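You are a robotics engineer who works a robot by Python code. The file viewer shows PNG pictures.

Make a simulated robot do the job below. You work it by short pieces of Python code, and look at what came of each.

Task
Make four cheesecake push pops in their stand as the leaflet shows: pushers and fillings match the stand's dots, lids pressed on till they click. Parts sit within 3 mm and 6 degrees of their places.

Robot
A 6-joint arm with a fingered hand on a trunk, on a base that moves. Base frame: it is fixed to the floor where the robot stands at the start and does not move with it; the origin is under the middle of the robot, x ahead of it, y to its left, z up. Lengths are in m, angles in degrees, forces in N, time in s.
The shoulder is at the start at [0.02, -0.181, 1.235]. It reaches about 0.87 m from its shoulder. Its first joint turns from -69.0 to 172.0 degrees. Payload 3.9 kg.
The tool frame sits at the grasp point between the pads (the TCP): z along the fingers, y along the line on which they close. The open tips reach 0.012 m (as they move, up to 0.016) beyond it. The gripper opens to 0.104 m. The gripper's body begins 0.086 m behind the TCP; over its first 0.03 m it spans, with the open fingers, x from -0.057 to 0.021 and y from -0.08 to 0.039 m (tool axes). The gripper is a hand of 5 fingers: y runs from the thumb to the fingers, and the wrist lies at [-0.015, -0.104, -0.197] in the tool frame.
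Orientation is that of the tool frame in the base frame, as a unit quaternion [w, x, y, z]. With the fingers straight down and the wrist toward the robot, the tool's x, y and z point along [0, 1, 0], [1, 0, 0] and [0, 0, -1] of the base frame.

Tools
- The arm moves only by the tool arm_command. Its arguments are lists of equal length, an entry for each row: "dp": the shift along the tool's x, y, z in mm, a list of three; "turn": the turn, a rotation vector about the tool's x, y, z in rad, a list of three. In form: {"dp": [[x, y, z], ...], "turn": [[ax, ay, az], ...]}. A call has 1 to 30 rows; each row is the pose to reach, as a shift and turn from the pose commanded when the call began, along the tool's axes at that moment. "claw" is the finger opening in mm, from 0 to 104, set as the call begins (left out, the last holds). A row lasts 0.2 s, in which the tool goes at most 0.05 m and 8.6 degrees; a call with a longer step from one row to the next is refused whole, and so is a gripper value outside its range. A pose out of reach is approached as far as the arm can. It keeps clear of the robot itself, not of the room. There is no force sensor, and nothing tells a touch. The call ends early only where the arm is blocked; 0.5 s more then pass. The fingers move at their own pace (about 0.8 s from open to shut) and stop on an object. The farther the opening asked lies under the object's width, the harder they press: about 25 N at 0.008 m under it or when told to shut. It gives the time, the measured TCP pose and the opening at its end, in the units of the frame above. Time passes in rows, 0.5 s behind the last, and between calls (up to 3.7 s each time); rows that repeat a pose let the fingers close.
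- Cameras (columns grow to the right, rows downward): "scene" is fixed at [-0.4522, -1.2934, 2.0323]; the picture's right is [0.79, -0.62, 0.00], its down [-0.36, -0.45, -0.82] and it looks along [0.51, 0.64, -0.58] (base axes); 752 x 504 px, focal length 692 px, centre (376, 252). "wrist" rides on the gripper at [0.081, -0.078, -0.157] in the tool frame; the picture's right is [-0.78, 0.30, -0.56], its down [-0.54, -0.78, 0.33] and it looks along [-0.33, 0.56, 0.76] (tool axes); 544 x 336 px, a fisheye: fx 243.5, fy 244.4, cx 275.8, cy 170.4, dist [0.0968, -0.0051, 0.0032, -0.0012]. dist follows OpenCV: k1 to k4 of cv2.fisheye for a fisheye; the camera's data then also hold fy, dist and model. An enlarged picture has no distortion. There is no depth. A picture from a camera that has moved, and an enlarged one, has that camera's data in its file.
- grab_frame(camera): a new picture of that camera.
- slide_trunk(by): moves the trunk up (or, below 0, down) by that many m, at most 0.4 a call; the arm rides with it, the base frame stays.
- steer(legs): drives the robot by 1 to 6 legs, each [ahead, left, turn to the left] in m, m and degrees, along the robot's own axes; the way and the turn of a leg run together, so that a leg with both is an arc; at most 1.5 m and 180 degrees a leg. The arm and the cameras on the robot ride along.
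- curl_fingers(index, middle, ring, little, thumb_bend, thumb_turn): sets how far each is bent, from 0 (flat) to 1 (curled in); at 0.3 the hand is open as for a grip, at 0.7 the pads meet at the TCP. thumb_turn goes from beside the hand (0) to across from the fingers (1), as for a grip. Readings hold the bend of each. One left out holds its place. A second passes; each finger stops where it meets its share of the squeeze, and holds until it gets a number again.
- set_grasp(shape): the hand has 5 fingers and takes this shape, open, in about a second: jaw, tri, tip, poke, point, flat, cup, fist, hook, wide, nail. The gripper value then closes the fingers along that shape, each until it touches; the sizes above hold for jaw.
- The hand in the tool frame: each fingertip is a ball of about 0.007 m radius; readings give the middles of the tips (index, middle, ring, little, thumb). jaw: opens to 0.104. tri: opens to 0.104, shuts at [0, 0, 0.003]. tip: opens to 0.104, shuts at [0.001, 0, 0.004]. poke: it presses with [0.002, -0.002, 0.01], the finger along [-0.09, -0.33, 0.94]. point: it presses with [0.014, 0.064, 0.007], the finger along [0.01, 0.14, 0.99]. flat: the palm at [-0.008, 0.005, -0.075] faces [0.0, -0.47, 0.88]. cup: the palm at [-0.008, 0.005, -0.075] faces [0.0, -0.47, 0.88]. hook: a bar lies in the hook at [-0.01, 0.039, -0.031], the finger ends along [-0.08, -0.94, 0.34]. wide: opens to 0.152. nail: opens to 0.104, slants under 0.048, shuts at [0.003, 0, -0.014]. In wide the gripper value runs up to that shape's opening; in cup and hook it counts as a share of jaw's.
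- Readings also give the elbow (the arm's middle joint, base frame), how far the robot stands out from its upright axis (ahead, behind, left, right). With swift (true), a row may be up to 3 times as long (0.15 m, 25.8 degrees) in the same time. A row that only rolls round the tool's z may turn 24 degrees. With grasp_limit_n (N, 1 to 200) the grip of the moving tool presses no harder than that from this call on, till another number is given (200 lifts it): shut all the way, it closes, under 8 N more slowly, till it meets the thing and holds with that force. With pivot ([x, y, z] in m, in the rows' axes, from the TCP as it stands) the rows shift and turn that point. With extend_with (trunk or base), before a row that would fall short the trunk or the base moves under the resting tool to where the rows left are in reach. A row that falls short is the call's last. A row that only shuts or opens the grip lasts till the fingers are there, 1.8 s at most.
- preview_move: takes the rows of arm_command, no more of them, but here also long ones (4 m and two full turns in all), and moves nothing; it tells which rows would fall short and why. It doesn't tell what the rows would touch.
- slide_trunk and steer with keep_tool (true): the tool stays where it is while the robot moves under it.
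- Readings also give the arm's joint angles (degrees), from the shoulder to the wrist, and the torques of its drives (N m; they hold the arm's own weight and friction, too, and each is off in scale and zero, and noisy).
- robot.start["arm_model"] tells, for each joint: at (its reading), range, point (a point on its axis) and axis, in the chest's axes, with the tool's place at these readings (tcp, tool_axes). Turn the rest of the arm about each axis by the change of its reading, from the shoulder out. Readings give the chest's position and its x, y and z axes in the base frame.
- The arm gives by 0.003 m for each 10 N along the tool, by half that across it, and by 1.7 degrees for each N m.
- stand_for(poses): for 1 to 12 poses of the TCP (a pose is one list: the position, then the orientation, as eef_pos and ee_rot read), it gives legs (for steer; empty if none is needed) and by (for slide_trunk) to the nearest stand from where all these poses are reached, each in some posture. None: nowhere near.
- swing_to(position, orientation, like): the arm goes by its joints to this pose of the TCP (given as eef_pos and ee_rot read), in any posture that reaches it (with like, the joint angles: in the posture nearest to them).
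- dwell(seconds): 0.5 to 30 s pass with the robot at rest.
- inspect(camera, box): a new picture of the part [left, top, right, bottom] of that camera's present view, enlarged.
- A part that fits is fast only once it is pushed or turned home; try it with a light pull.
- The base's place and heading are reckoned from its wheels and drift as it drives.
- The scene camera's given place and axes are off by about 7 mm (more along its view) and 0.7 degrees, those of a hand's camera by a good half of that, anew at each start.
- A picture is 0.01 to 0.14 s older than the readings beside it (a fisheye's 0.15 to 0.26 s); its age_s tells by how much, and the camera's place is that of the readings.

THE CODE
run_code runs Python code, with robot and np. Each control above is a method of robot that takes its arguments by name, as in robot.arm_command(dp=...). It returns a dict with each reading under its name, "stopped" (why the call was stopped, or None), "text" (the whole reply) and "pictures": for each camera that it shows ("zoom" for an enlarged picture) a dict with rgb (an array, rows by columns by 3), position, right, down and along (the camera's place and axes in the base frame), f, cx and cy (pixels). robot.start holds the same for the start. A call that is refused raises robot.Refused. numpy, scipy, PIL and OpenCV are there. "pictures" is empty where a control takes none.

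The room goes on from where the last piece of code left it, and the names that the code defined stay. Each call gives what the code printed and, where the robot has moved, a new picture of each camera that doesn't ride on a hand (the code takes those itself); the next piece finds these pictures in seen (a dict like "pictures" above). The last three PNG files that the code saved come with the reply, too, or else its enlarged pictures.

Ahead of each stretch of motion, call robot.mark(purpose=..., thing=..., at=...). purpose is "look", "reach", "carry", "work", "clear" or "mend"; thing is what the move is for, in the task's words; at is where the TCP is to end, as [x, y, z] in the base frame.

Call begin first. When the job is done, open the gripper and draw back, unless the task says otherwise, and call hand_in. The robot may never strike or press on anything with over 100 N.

Request:
begin()

```text
The code runs in /workdir/runs/start0.
time_s: 0.0
eef_pos: [0.3147, -0.5814, 1.3168]
ee_rot: [-0.001, 0.707, 0.707, 0.001]
opening: 0.1035
shape: jaw
bend: [0.3, 0.3, 0.3, 0.3, 0.3, 0.97]
fingertips: [[0.0061, 0.0578, 0.0026], [-0.011, 0.0591, 0.0039], [-0.0275, 0.059, -0.0002], [-0.0432, 0.0573, -0.0194], [0.0001, -0.059, 0.0022]]
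joint angles: [47.5, 100.2, 0.0, 91.5, 100.3, -98.1, 1.4]
joint torques: [4.64, 11.31, 1.96, 1.25, -0.36, 1.05, 0.08]
elbow: [-0.0024, -0.5075, 1.2954]
trunk travel left (down, up): [-0.34, 0.118]
robot x, y, heading: [-0.0005, -0.0021, -0.0]
stands out: [0.392, 0.284, 0.284, 0.644]
chest position: [-0.0193, -0.0042, 1.2365]
chest axes: [[0.9993, 0.0002, -0.0377], [0.0, 1.0, 0.0045], [0.0377, -0.0045, 0.9993]]
at 0 s; pictures: scene
```

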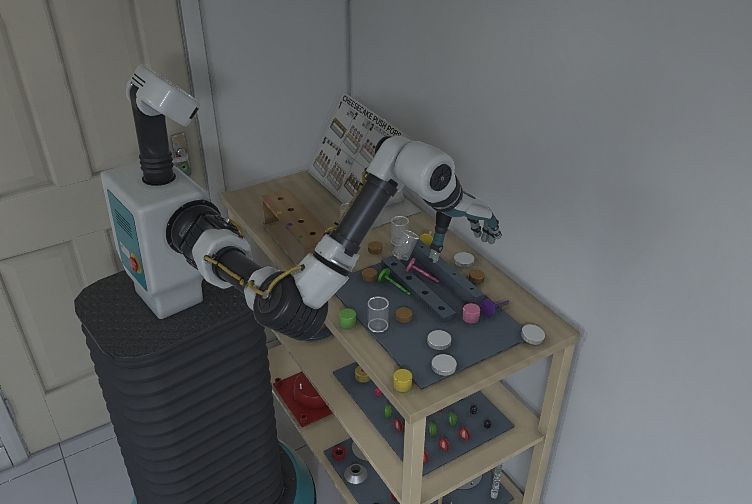

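```python
import numpy as np, json
from PIL import Image
print({k:(v if k!='pictures' else list(v)) for k,v in robot.start.items() if k!='text'})
def save(p,name,scale=1):
    im=Image.fromarray(np.asarray(p['rgb']).astype(np.uint8))
    if scale!=1: im=im.resize((int(im.width*scale),int(im.height*scale)),Image.LANCZOS)
    im.save(name)
r=robot.inspect(camera='scene',box=[295,85,445,215]); save(r['pictures']['zoom'],'leaf.png')
print({k:v for k,v in r['pictures']['zoom'].items() if k!='rgb'}, r['pictures']['zoom']['rgb'].shape)
r=robot.inspect(camera='scene',box=[320,200,570,410]); save(r['pictures']['zoom'],'parts.png')
r=robot.grab_frame(camera='wrist'); save(r['pictures']['wrist'],'w.png',2)
print({k:v for k,v in r['pictures']['wrist'].items() if k!='rgb'})
```

```text
{'stopped': None, 'time_s': 0.0, 'eef_pos': [0.3147, -0.5814, 1.3168], 'ee_rot': [-0.001, 0.707, 0.707, 0.001], 'opening': 0.1035, 'shape': 'jaw', 'bend': [0.3, 0.3, 0.3, 0.3, 0.3, 0.97], 'fingertips': [[0.0061, 0.0578, 0.0026], [-0.011, 0.0591, 0.0039], [-0.0275, 0.059, -0.0002], [-0.0432, 0.0573, -0.0194], [0.0001, -0.059, 0.0022]], 'joint angles': [47.5, 100.2, 0.0, 91.5, 100.3, -98.1, 1.4], 'joint torques': [4.64, 11.31, 1.96, 1.25, -0.36, 1.05, 0.08], 'elbow': [-0.0024, -0.5075, 1.2954], 'trunk travel left (down, up)': [-0.34, 0.118], 'robot x, y, heading': [-0.0005, -0.0021, -0.0], 'stands out': [0.392, 0.284, 0.284, 0.644], 'chest position': [-0.0193, -0.0042, 1.2365], 'chest axes': [[0.9993, 0.0002, -0.0377], [0.0, 1.0, 0.0045], [0.0377, -0.0045, 0.9993]], 'pictures': ['scene', 'wrist'], 'arm_model': {'at': [47.54, 100.18, 0.0, 91.52, 100.25, -98.11, 1.37], 'range': [[-66.0, 170.0], [-23.0, 147.0], [0.0, 0.0], [2.0, 144.0], [-164.0, 164.0], [-115.0, 115.0], [-172.0, 172.0]], 'point': [[0.0402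, -0.1061, 0.0016], [0.0402, -0.1758, 0.0019], [0.0272, -0.2734, 0.0142], [0.0171, -0.5012, 0.0649], [0.0795, -0.5278, 0.1403], [0.2205, -0.5835, 0.293], [0.2552, -0.5838, 0.2504]], 'axis': [[-0.0002, -1.0, 0.0045], [-0.6753, -0.0032, -0.7376], [0.0, 0.0, 0.0], [-0.7259, 0.1799, 0.6638], [0.6785, 0.0292, 0.734], [0.0183, -0.9996, 0.0229], [0.6314, -0.0061, -0.7755]], 'slides': [False, False, False, False, False, False, False], 'tcp': [0.3323, -0.57, 0.0997], 'tool_axes': [[0.0002, 1.0, -0.0078], [0.9993, 0.0001, 0.0375], [0.0375, -0.0078, -0.9993]]}}
{'position': array([-0.4522, -1.2934,  2.0323]), 'right': array([ 0.785 , -0.6196,  0.    ]), 'down': array([-0.3575, -0.4529, -0.8168]), 'along': array([ 0.506 ,  0.6411, -0.577 ]), 'f': 2684.2, 'cx': 399.3, 'cy': 647.4, 'age_s': 0.028} (504, 752, 3)
{'position': array([ 0.2376, -0.5015,  1.4747]), 'right': array([ 0.2964, -0.7765,  0.556 ]), 'down': array([-0.7765, -0.5349, -0.3331]), 'along': array([ 0.5561, -0.333 , -0.7615]), 'f': 243.5, 'cx': 275.8, 'cy': 170.4, 'fy': 244.4, 'dist': array([ 0.0968, -0.0051,  0.0032, -0.0012]), 'model': 'fisheye', 'age_s': 0.218}
at 0 s; pictures: leaf.png, parts.png, w.png
```

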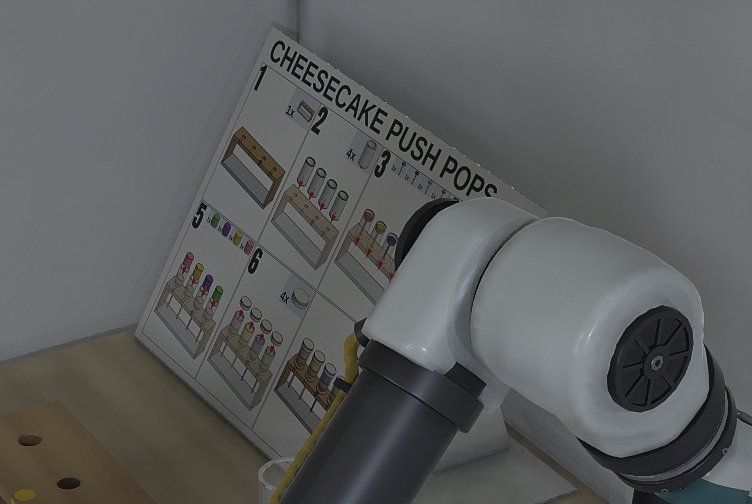

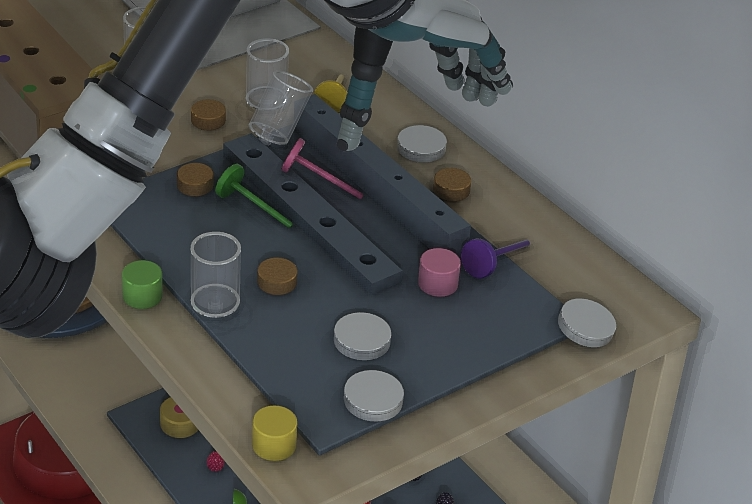

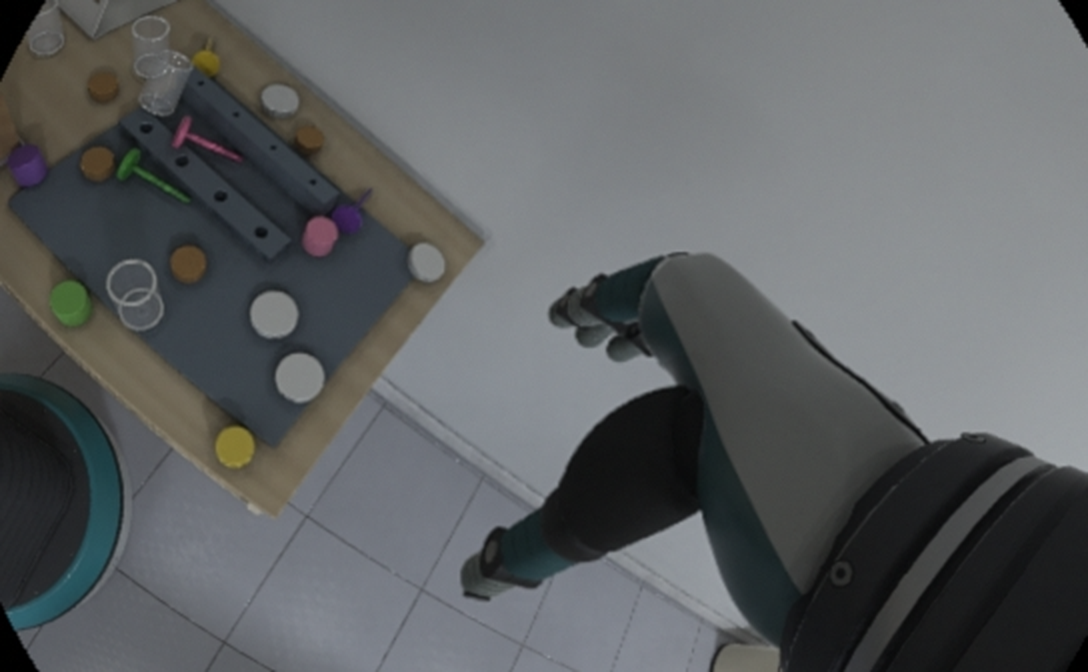

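```python
def zoom(cam,box,name,scale=1,gain=1.0):
    r=robot.inspect(camera=cam,box=[int(b) for b in box]); p=r['pictures']['zoom']
    q=dict(p); q['rgb']=np.clip(np.asarray(p['rgb'])*gain,0,255)
    if name: save(q,name,scale)
    return p
a=zoom('scene',[310,90,400,160],'a.png',2,1.6)
b=zoom('scene',[300,135,390,205],'b.png',2,1.6)
c=zoom('scene',[245,175,345,265],'c.png',2,1.6)
```

```text
at 0 s; pictures: a.png, b.png, c.png
```

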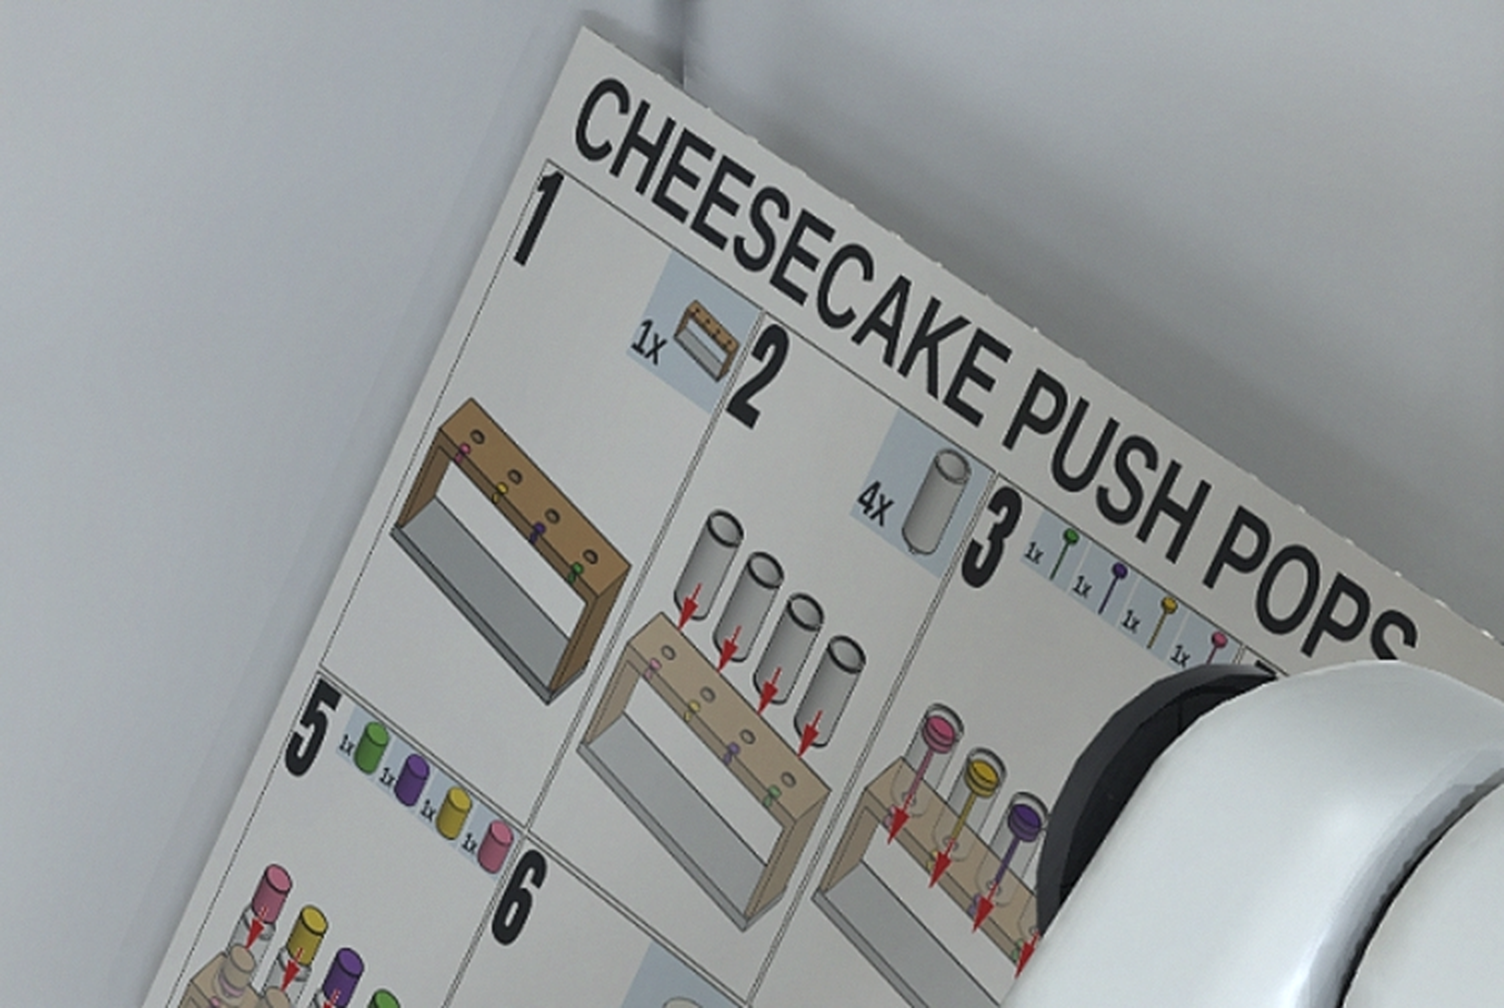

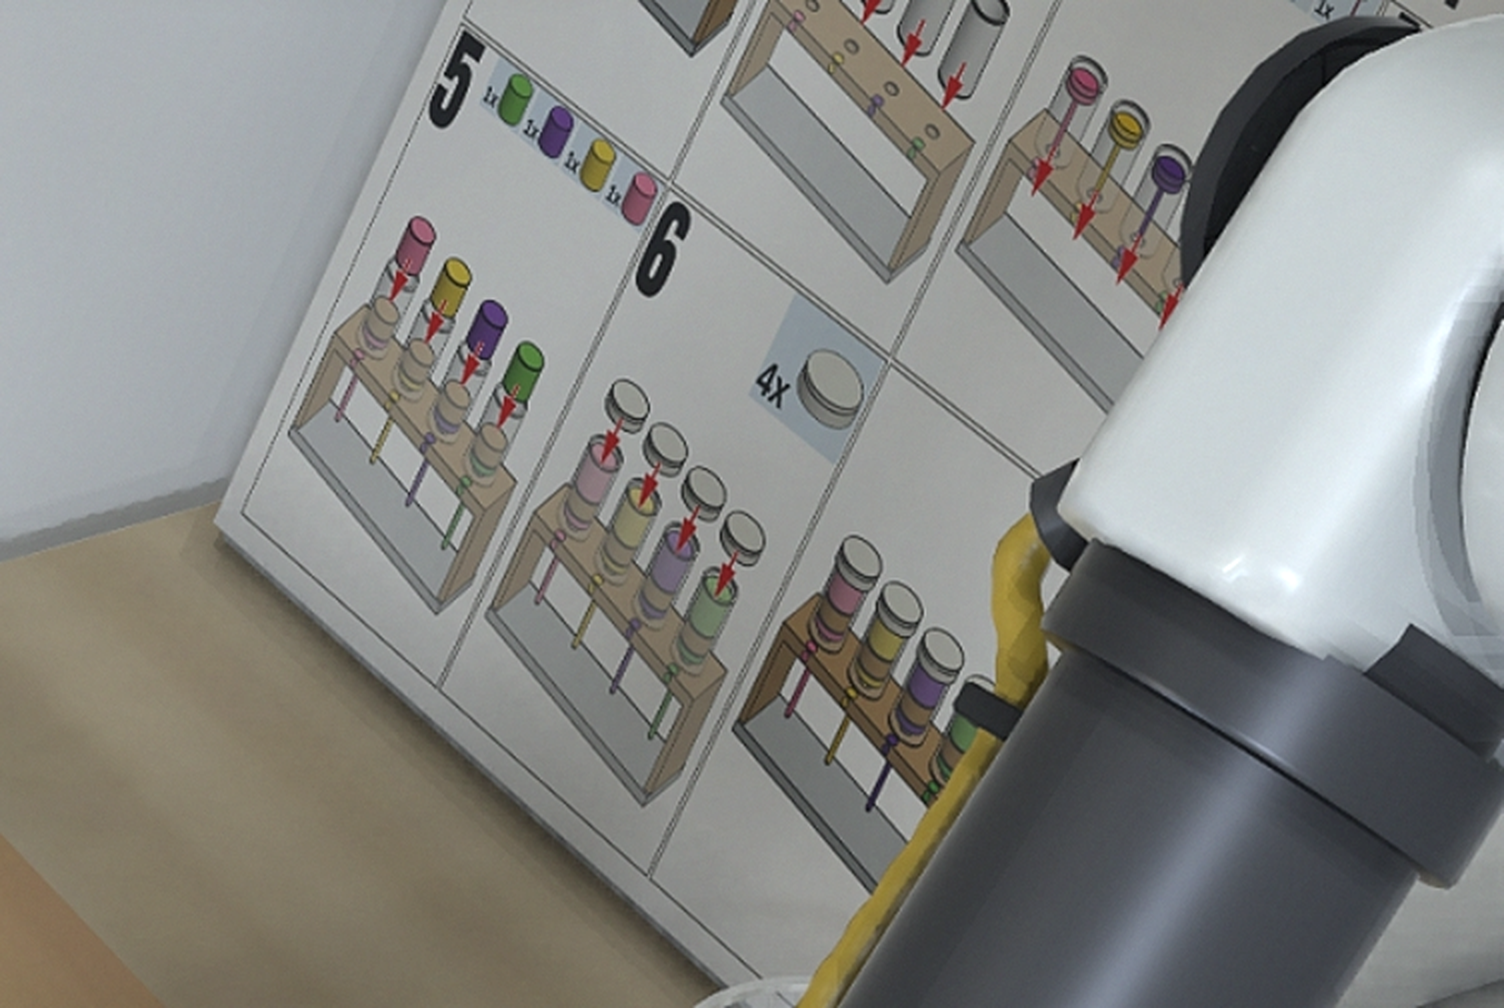

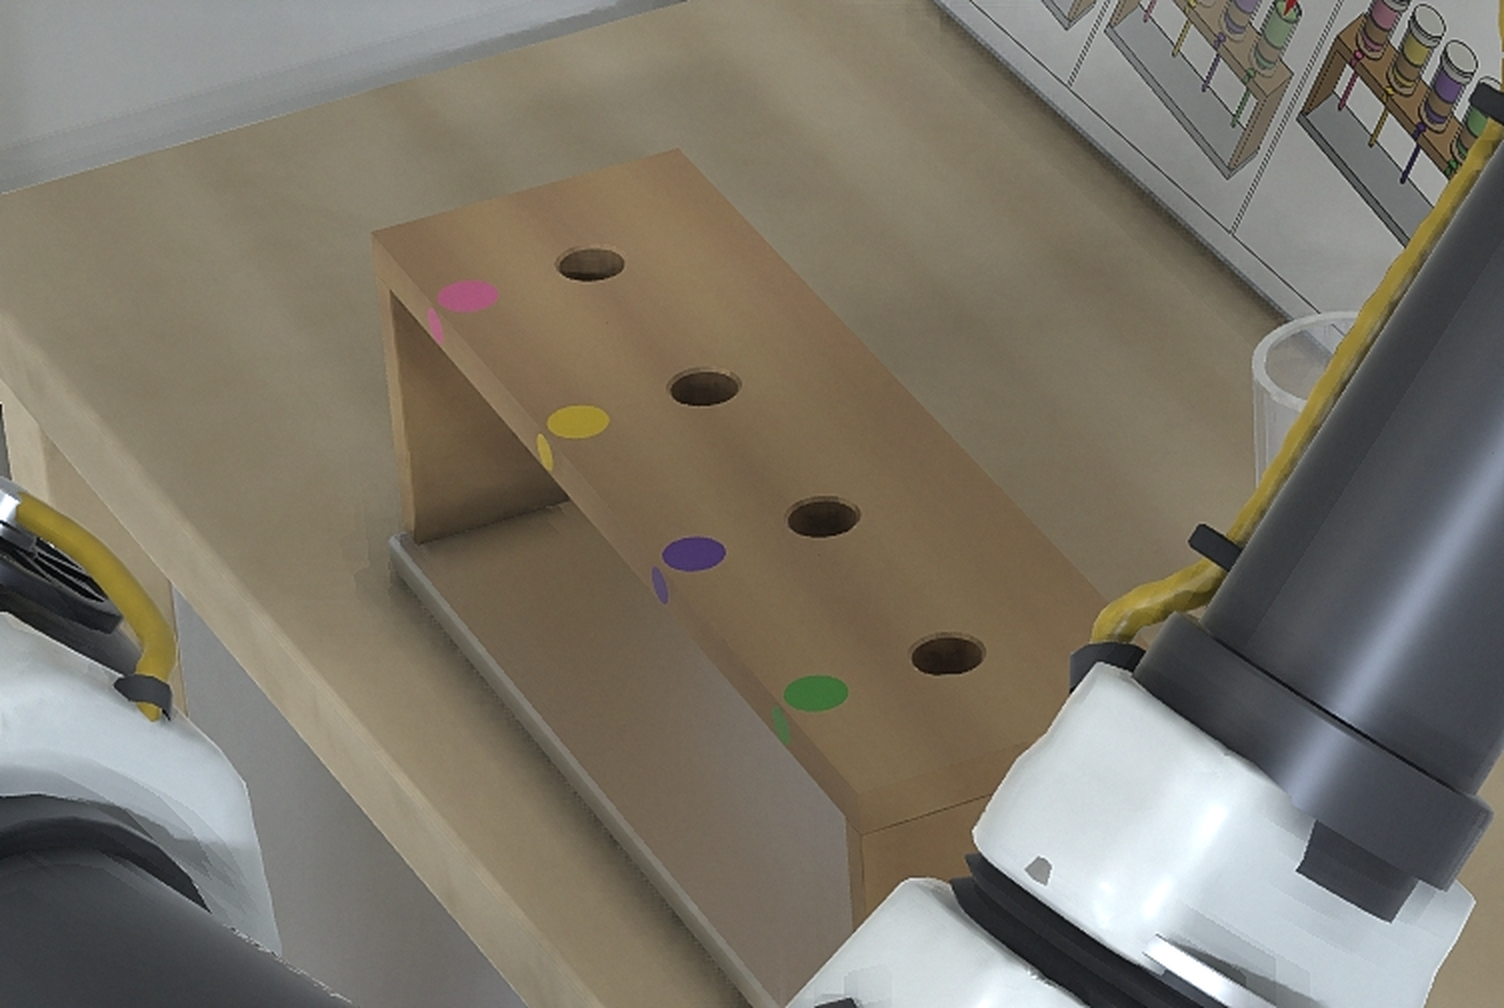

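```python
a=zoom('scene',[360,205,470,295],'a.png',2,1.6)
b=zoom('scene',[330,260,440,350],'b.png',2,1.6)
c=zoom('scene',[430,245,555,350],'c.png',2,1.6)
```

```text
at 0 s; pictures: a.png, b.png, c.png
```

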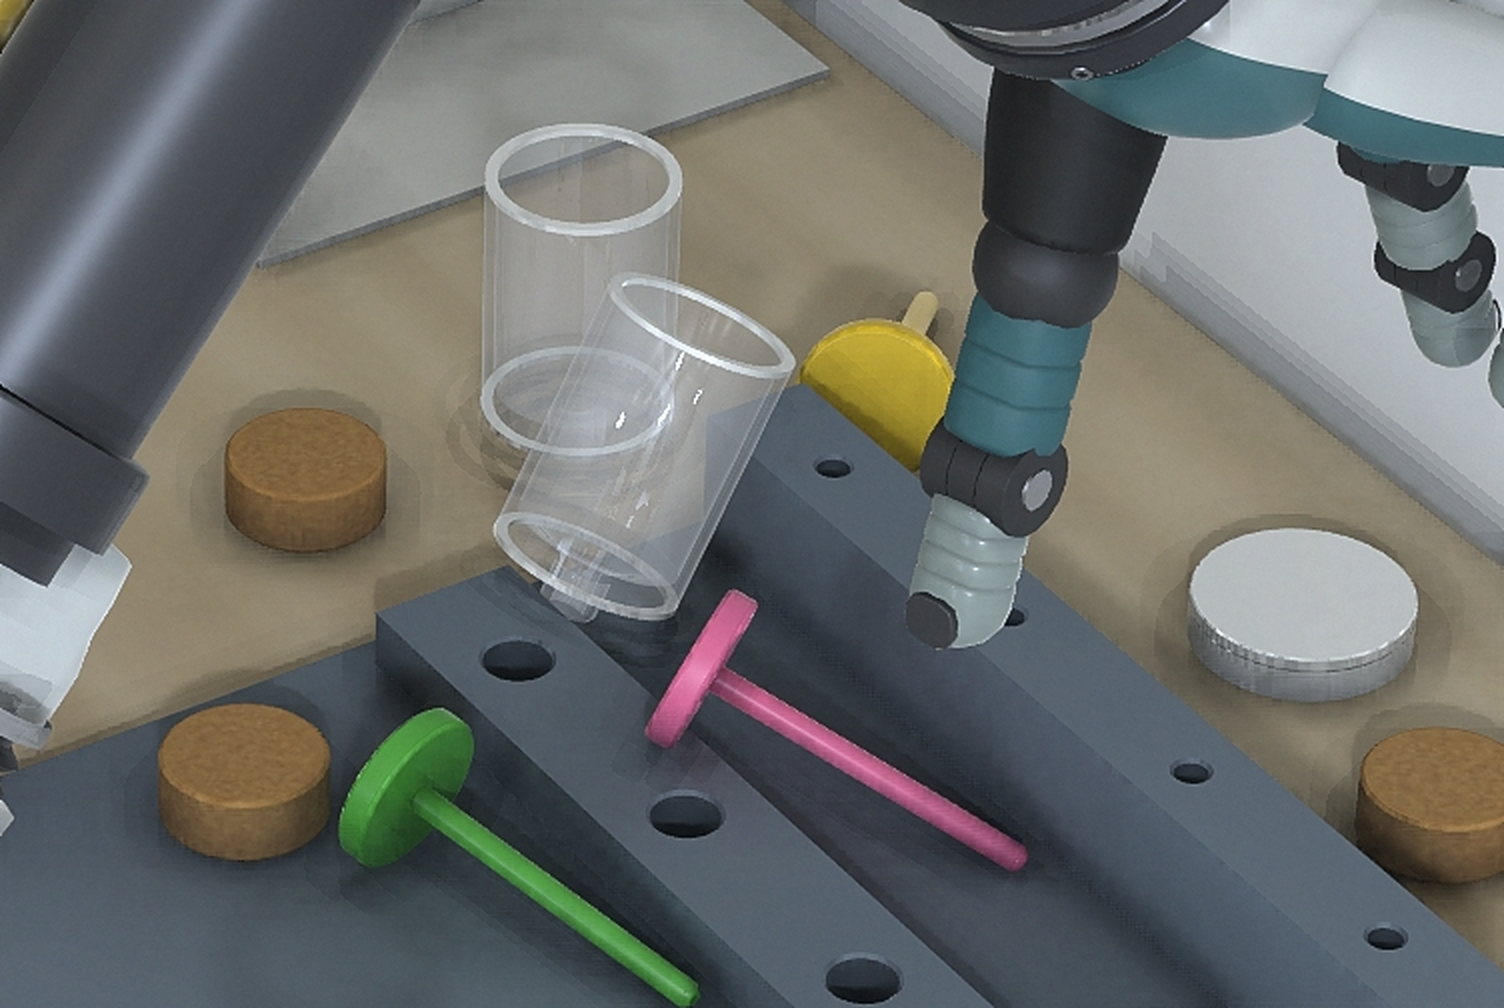

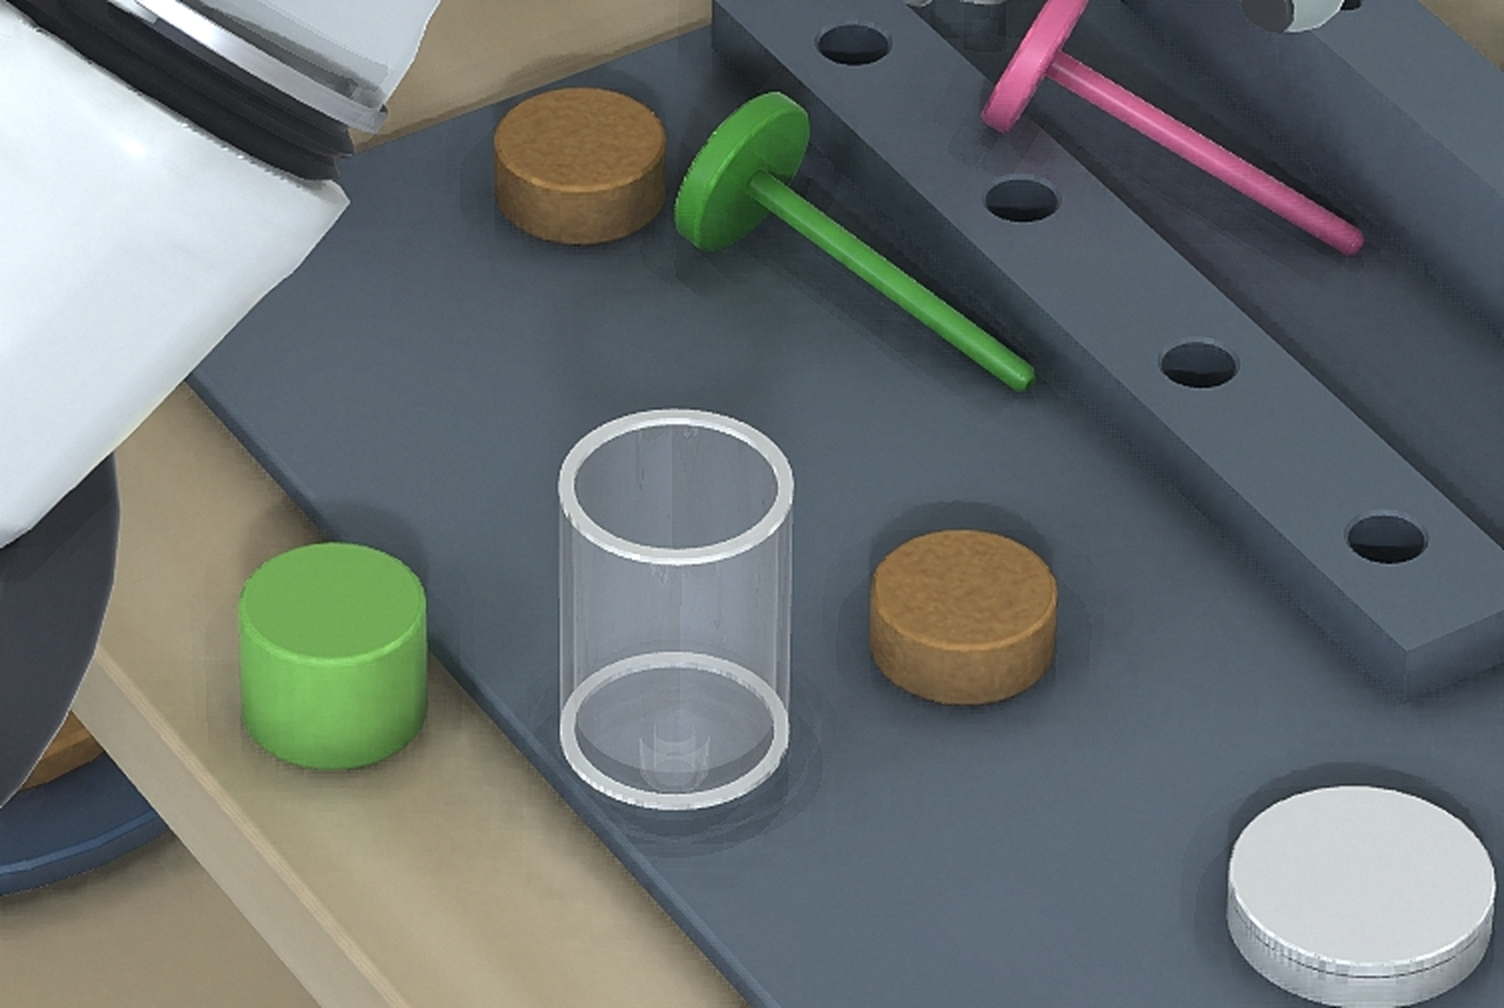

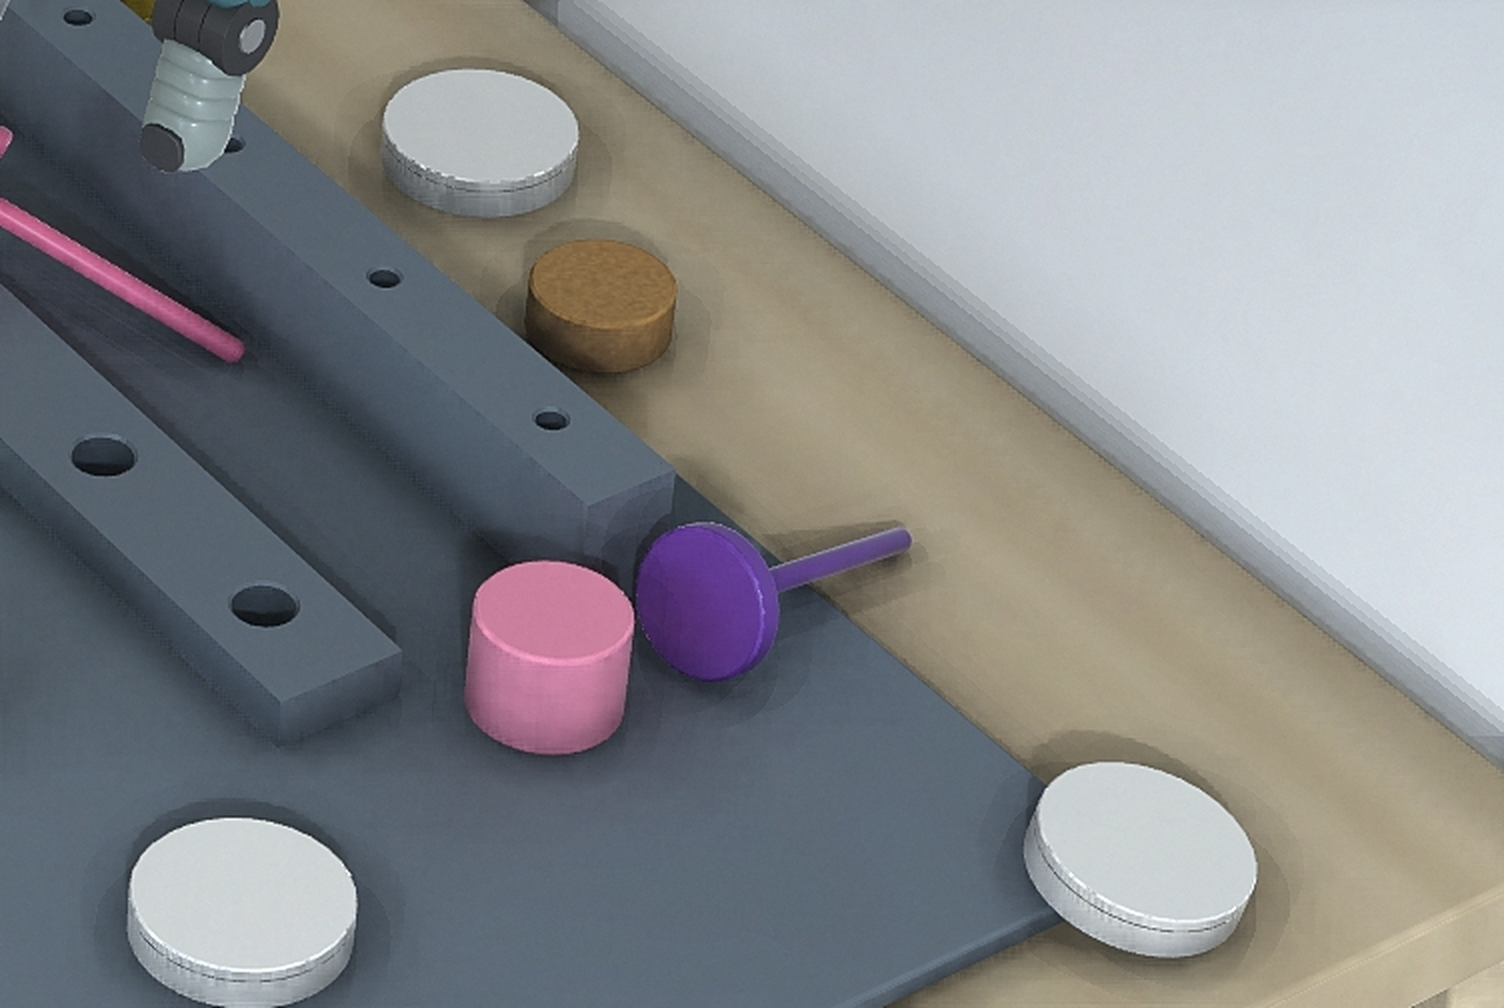

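```python
a=zoom('wrist',[0,0,130,100],'a.png',2,1.6)
b=zoom('wrist',[0,80,140,190],'b.png',2,1.6)
c=zoom('wrist',[90,30,240,150],'c.png',2,1.6)
print({k:v for k,v in a.items() if k!='rgb'},a['rgb'].shape)
```

```text
{'position': array([ 0.2376, -0.5015,  1.4747]), 'right': array([ 0.2964, -0.7765,  0.556 ]), 'down': array([-0.7765, -0.5349, -0.3331]), 'along': array([ 0.5561, -0.333 , -0.7615]), 'f': 298.6, 'cx': 640.1, 'cy': 640.1, 'age_s': 0.218} (544, 544, 3)
at 0 s; pictures: a.png, b.png, c.png
```

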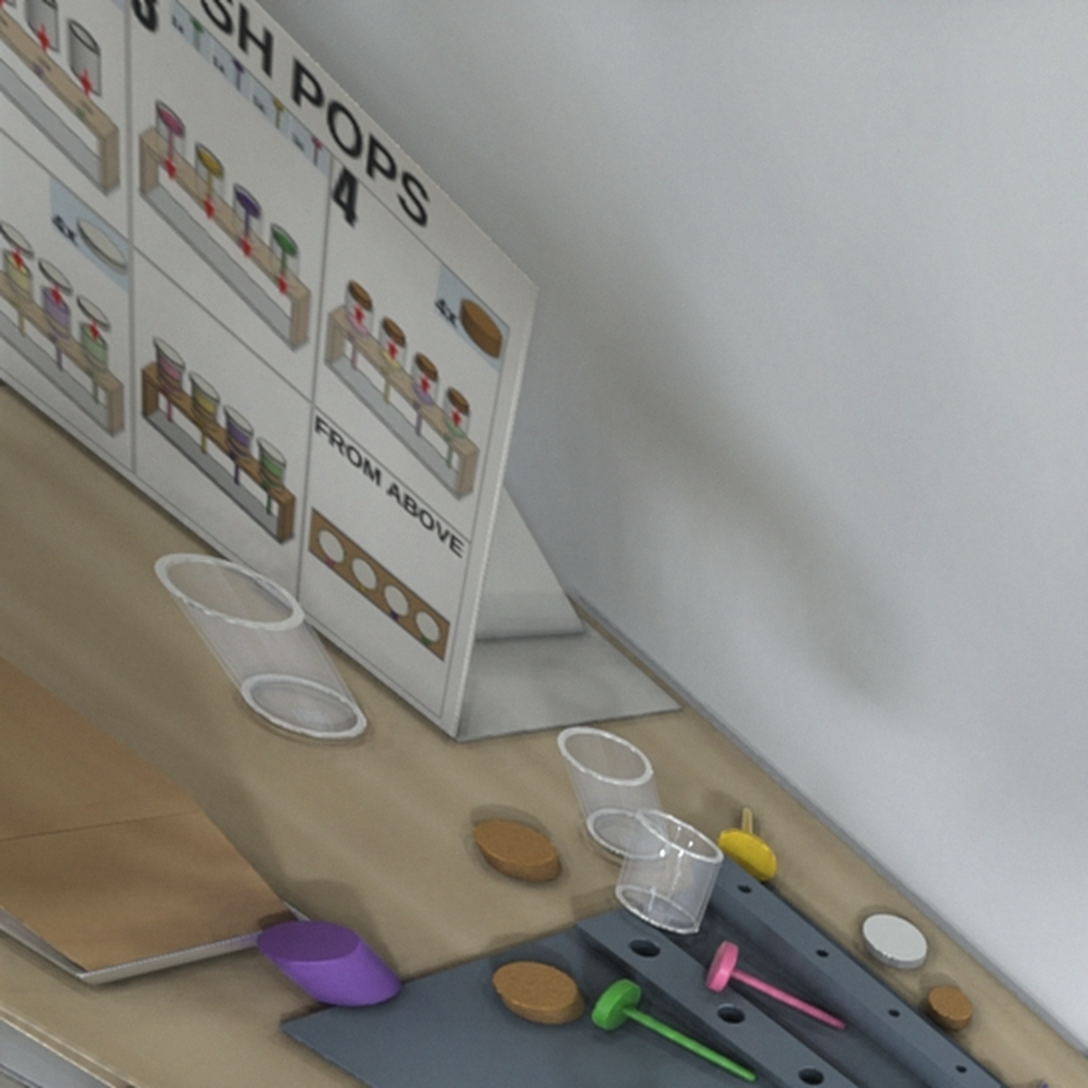

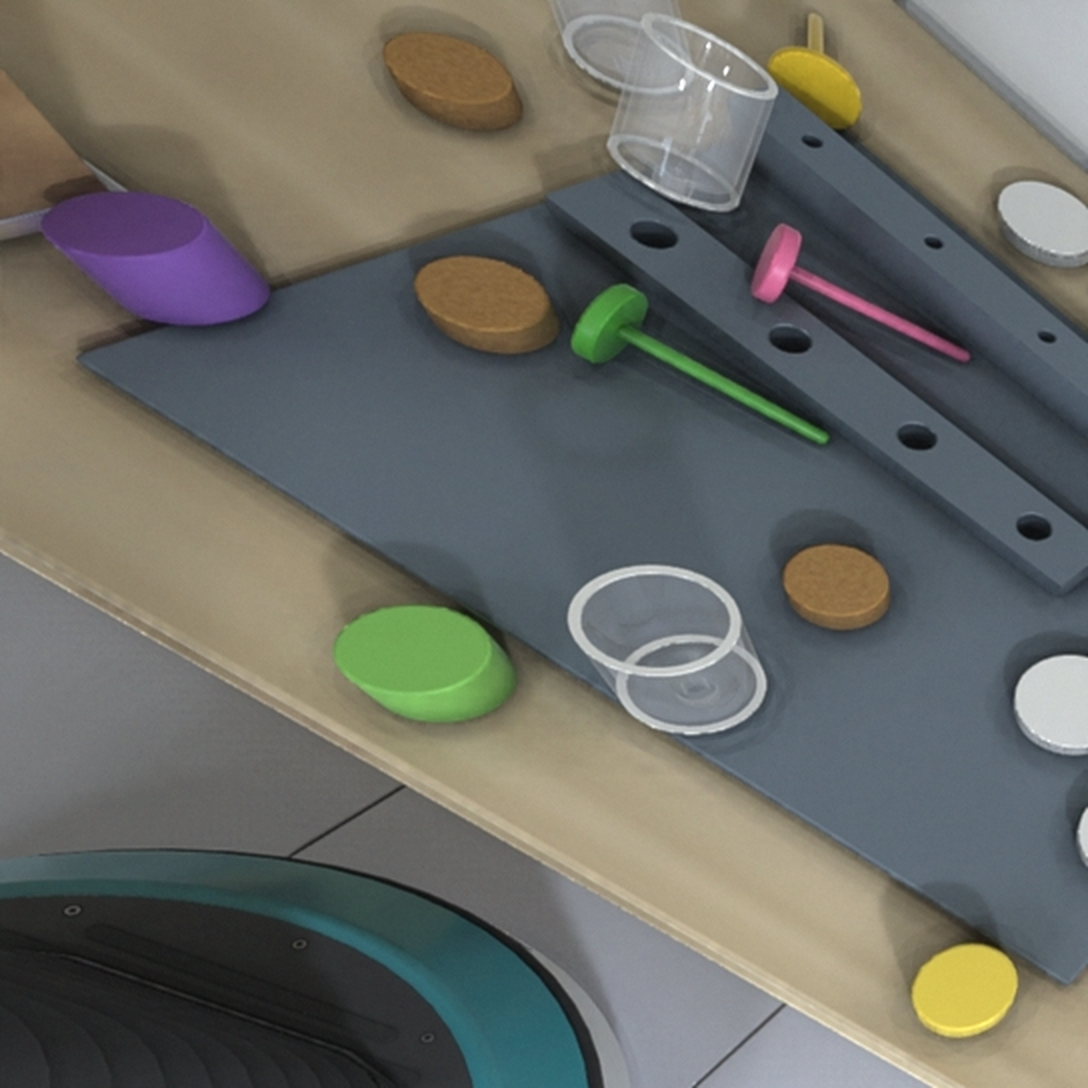

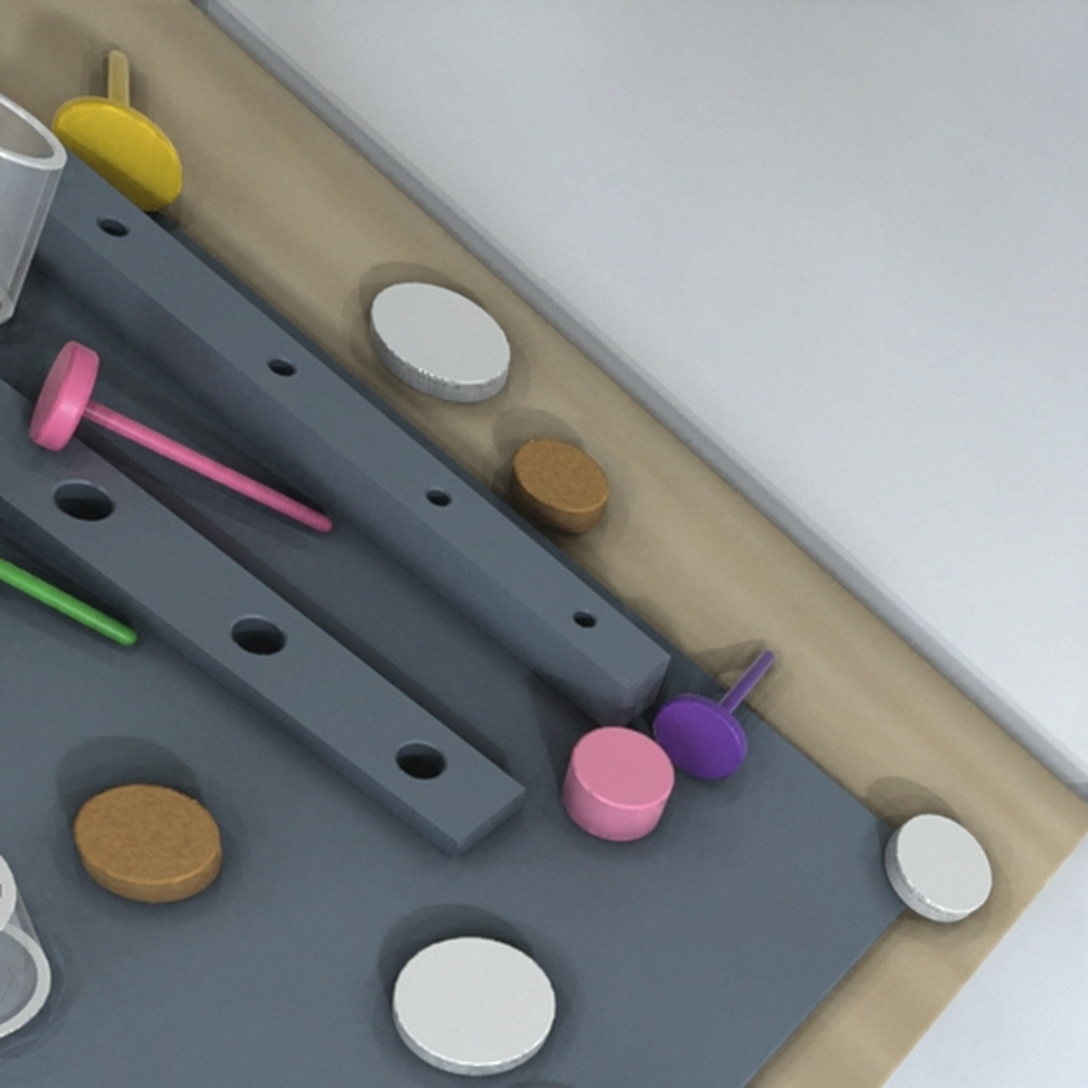

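```python
import cv2, pickle
from scipy.spatial.transform import Rotation as Rot
from scipy.optimize import least_squares
def camR(p): 
    M=np.array([p['right'],p['down'],p['along']],float).T
    U,S,Vt=np.linalg.svd(M); return U@Vt
def ray(p,uv,s=1):
    u,v=(uv[0])/s,(uv[1])/s
    d=camR(p)@np.array([(u-p['cx'])/p['f'],(v-p['cy'])/p['f'],1]); return np.array(p['position'],float),d/np.linalg.norm(d)
def tri(rays):
    A=np.zeros((3,3));b=np.zeros(3)
    for o,d in rays:
        M=np.eye(3)-np.outer(d,d);A+=M;b+=M@o
    x=np.linalg.solve(A,b)
    return x,[np.linalg.norm(np.cross(x-o,d)) for o,d in rays]
def onz(r,z): o,d=r; return o+d*(z-o[2])/d[2]
S1=zoom('scene',[360,205,470,295],None);S2=zoom('scene',[330,260,440,350],None);S3=zoom('scene',[430,245,555,350],None);S4=zoom('scene',[245,175,345,265],None)
W1=zoom('wrist',[0,0,130,100],None);W2=zoom('wrist',[0,80,140,190],None);W3=zoom('wrist',[90,30,240,150],None)
np.set_printoptions(precision=4,suppress=True,linewidth=160)
pts={'bigh1':[(S1,(519,660)),(W2,(654,234))],'bigh2':[(S1,(687,813)),(W3,(84,500))],'bigh3':[(S2,(1199,363)),(W3,(259,635))],'bigh4':[(S2,(1386,537)),(W3,(421,760))],
'sm1':[(S1,(832,467)),(W3,(113,227))],'sm3':[(S3,(384,278)),(W3,(439,497))],'sm4':[(S3,(551,419)),(W3,(584,619))],
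'lidA':[(S3,(481,126)),(W3,(441,334))],'lidB':[(S3,(243,895)),(W3,(474,1000))],'lidC':[(S3,(1146,843)),(W3,(943,861))],
'pinkfill':[(S3,(553,610)),(W3,(622,767))],'greenfill':[(S2,(333,602)),(W2,(415,650))],
'tubeAtop':[(S2,(676,483)),(W2,(655,618))],'tubeAbot':[(S2,(675,728)),(W2,(692,683))],
'tubeLtop':[(S1,(702,325)),(W2,(709,55))],'tubeLbot':[(S1,(587,565)),(W2,(675,170))],
'tubeBtop':[(S1,(584,178)),(W1,(605,755))],'tubeBbot':[(S1,(578,400)),(W1,(628,834))],
'crust1':[(S2,(963,588)),(W2,(836,582))],'crust2':[(S2,(580,138)),(W2,(483,296))],'crust3':[(S1,(306,452)),(W2,(450,72))],'crust4':[(S3,(603,284)),(W3,(561,477))],
'gtip':[(S2,(1026,379)),(W2,(826,438))],'ptip':[(S1,(1020,859)),(W3,(328,525))],'vtip':[(S3,(906,538)),(W3,(768,655))],'ytip':[(S1,(926,298)),(W3,(118,56))],
'groot':[(S2,(757,184)),(W2,(627,333))],'proot':[(S1,(718,680)),(W3,(87,409))],
'vface':[(S3,(702,603)),(W3,(698,738))],
}
for k,v in pts.items():
    x,e=tri([ray(p,uv,2) for p,uv in v]); print(k,x,np.round(np.array(e)*1000,1))
```

```text
bigh1 [ 0.5792 -0.0852  0.8693] [9.4 9.4]
bigh2 [ 0.563  -0.1688  0.8797] [9.1 9.1]
bigh3 [ 0.5503 -0.2471  0.8842] [8.9 8.9]
bigh4 [ 0.5393 -0.323   0.8867] [8.3 8.3]
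sm1 [ 0.6545 -0.1168  0.9177] [9.8 9.8]
sm3 [ 0.634  -0.2666  0.9207] [8.7 8.7]
sm4 [ 0.6257 -0.3392  0.9197] [7.7 7.7]
lidA [ 0.7323 -0.2054  0.8954] [8.3 8.3]
lidB [ 0.4621 -0.3983  0.8782] [7.2 7.2]
lidC [ 0.6546 -0.5285  0.8837] [6.3 6.3]
pinkfill [ 0.5792 -0.3881  0.9078] [7.2 7.2]
greenfill [ 0.3382 -0.1854  0.875 ] [7.3 7.3]
tubeAtop [ 0.3787 -0.2613  0.9402] [7.4 7.4]
tubeAbot [ 0.3784 -0.2617  0.8694] [7.5 7.5]
tubeLtop [ 0.6433 -0.0782  0.9439] [9.4 9.4]
tubeLbot [ 0.622  -0.0616  0.8677] [9.8 9.8]
tubeBtop [0.6771 0.0071 0.9304] [10. 10.]
tubeBbot [0.674  0.0043 0.862 ] [9.7 9.7]
crust1 [ 0.4535 -0.2742  0.8812] [8. 8.]
crust2 [ 0.501  -0.0703  0.8647] [8.5 8.5]
crust3 [0.6093 0.0408 0.8495] [9.3 9.3]
crust4 [ 0.7044 -0.2828  0.8958] [7.7 7.7]
gtip [ 0.5282 -0.2114  0.8666] [9.3 9.3]
ptip [ 0.6173 -0.2294  0.8789] [9.2 9.2]
vtip [ 0.7057 -0.399   0.8761] [6.5 6.5]
ytip [ 0.751  -0.0458  0.8945] [10.2 10.2]
groot [ 0.5178 -0.1218  0.8746] [9.5 9.5]
proot [ 0.5828 -0.1577  0.9055] [10.1 10.1]
vface [ 0.6209 -0.4027  0.8989] [7.4 7.4]
at 0 s; pictures: 018_zoom.png, 019_zoom.png, 020_zoom.png
```

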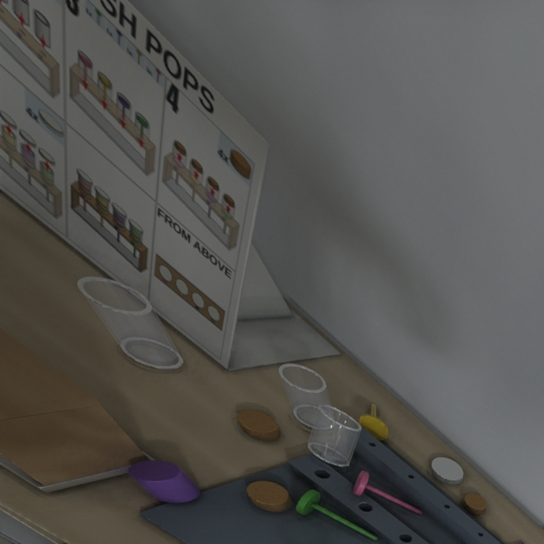

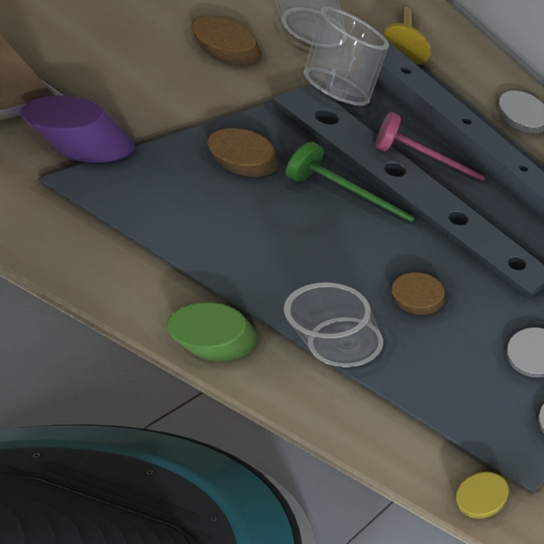

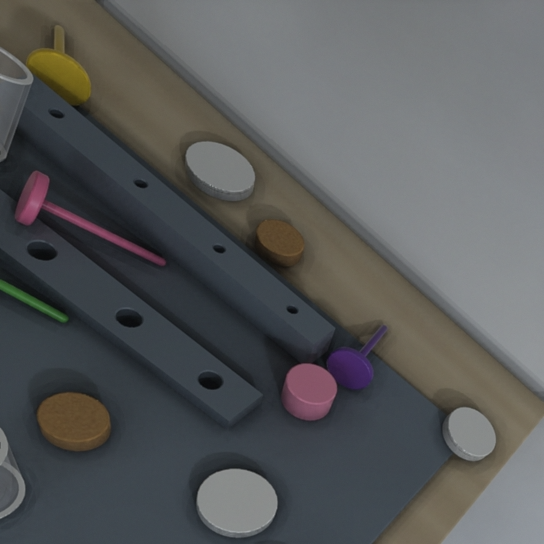

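```python
AM=robot.start['arm_model']
def q2R(q): return Rot.from_quat([q[1],q[2],q[3],q[0]]).as_matrix()
def R2q(R):
    x,y,z,w=Rot.from_matrix(R).as_quat(); return [float(w),float(x),float(y),float(z)]
st=robot.start
JP=np.array(AM['point']);JA=np.array(AM['axis']);J0=np.array(AM['at']);JR=np.array(AM['range'])
def orth(M):
    U,S,Vt=np.linalg.svd(M); return U@Vt
def fk(j,chest=None):
    if chest is None: chest=CH
    R=np.eye(3);t=np.zeros(3);P=[]
    for i in range(7):
        P.append(R@JP[i]+t)
        if i==2: continue
        a=JA[i]/np.linalg.norm(JA[i]); Ri=Rot.from_rotvec(a*np.radians(j[i]-J0[i])).as_matrix()
        t=R@(JP[i]-Ri@JP[i])+t; R=R@Ri
    cp,cR=chest
    return cR@(R@np.array(AM['tcp'])+t)+cp, cR@R@orth(np.array(AM['tool_axes']).T), np.array([cR@p+cp for p in P])
CH=(np.array(st['chest position']),orth(np.array(st['chest axes']).T))
p,R,P=fk(J0);print(p,R,P,st['eef_pos'])
for uv in [(590,263),(704,386),(823,516),(948,653),(372,233),(679,149)]: print(onz(ray(S4,uv,2),0.96))
for uv in [(392,570)]: print(onz(ray(S4,uv,2),0.86))
a=zoom('scene',[355,285,405,340],'a.png',2,1.6)
b=zoom('scene',[385,215,435,270],'b.png',2,1.6)
c=zoom('scene',[420,190,510,270],'c.png',2,1.6)
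print(a['f'],c['f'])
```

```text
[ 0.3165 -0.5746  1.321 ] [[-0.0001  1.     -0.0002]
 [ 1.      0.0001 -0.0033]
 [-0.0033 -0.0002 -1.    ]] [[ 0.0209 -0.1103  1.2361]
 [ 0.0209 -0.18    1.2361]
 [ 0.0084 -0.2777  1.2484]
 [ 0.0002 -0.5057  1.2985]
 [ 0.0654 -0.5326  1.3713]
 [ 0.2121 -0.589   1.5183]
 [ 0.2452 -0.5891  1.4745]] [0.3147, -0.5814, 1.3168]
[0.4356 0.2958 0.96  ]
[0.4257 0.2235 0.96  ]
[0.4154 0.1512 0.96  ]
[0.4051 0.0789 0.96  ]
[0.3976 0.3459 0.96  ]
[0.4873 0.3328 0.96  ]
[0.3875 0.3366 0.86  ]
6344.6 4361.9
at 0 s; pictures: a.png, b.png, c.png
```

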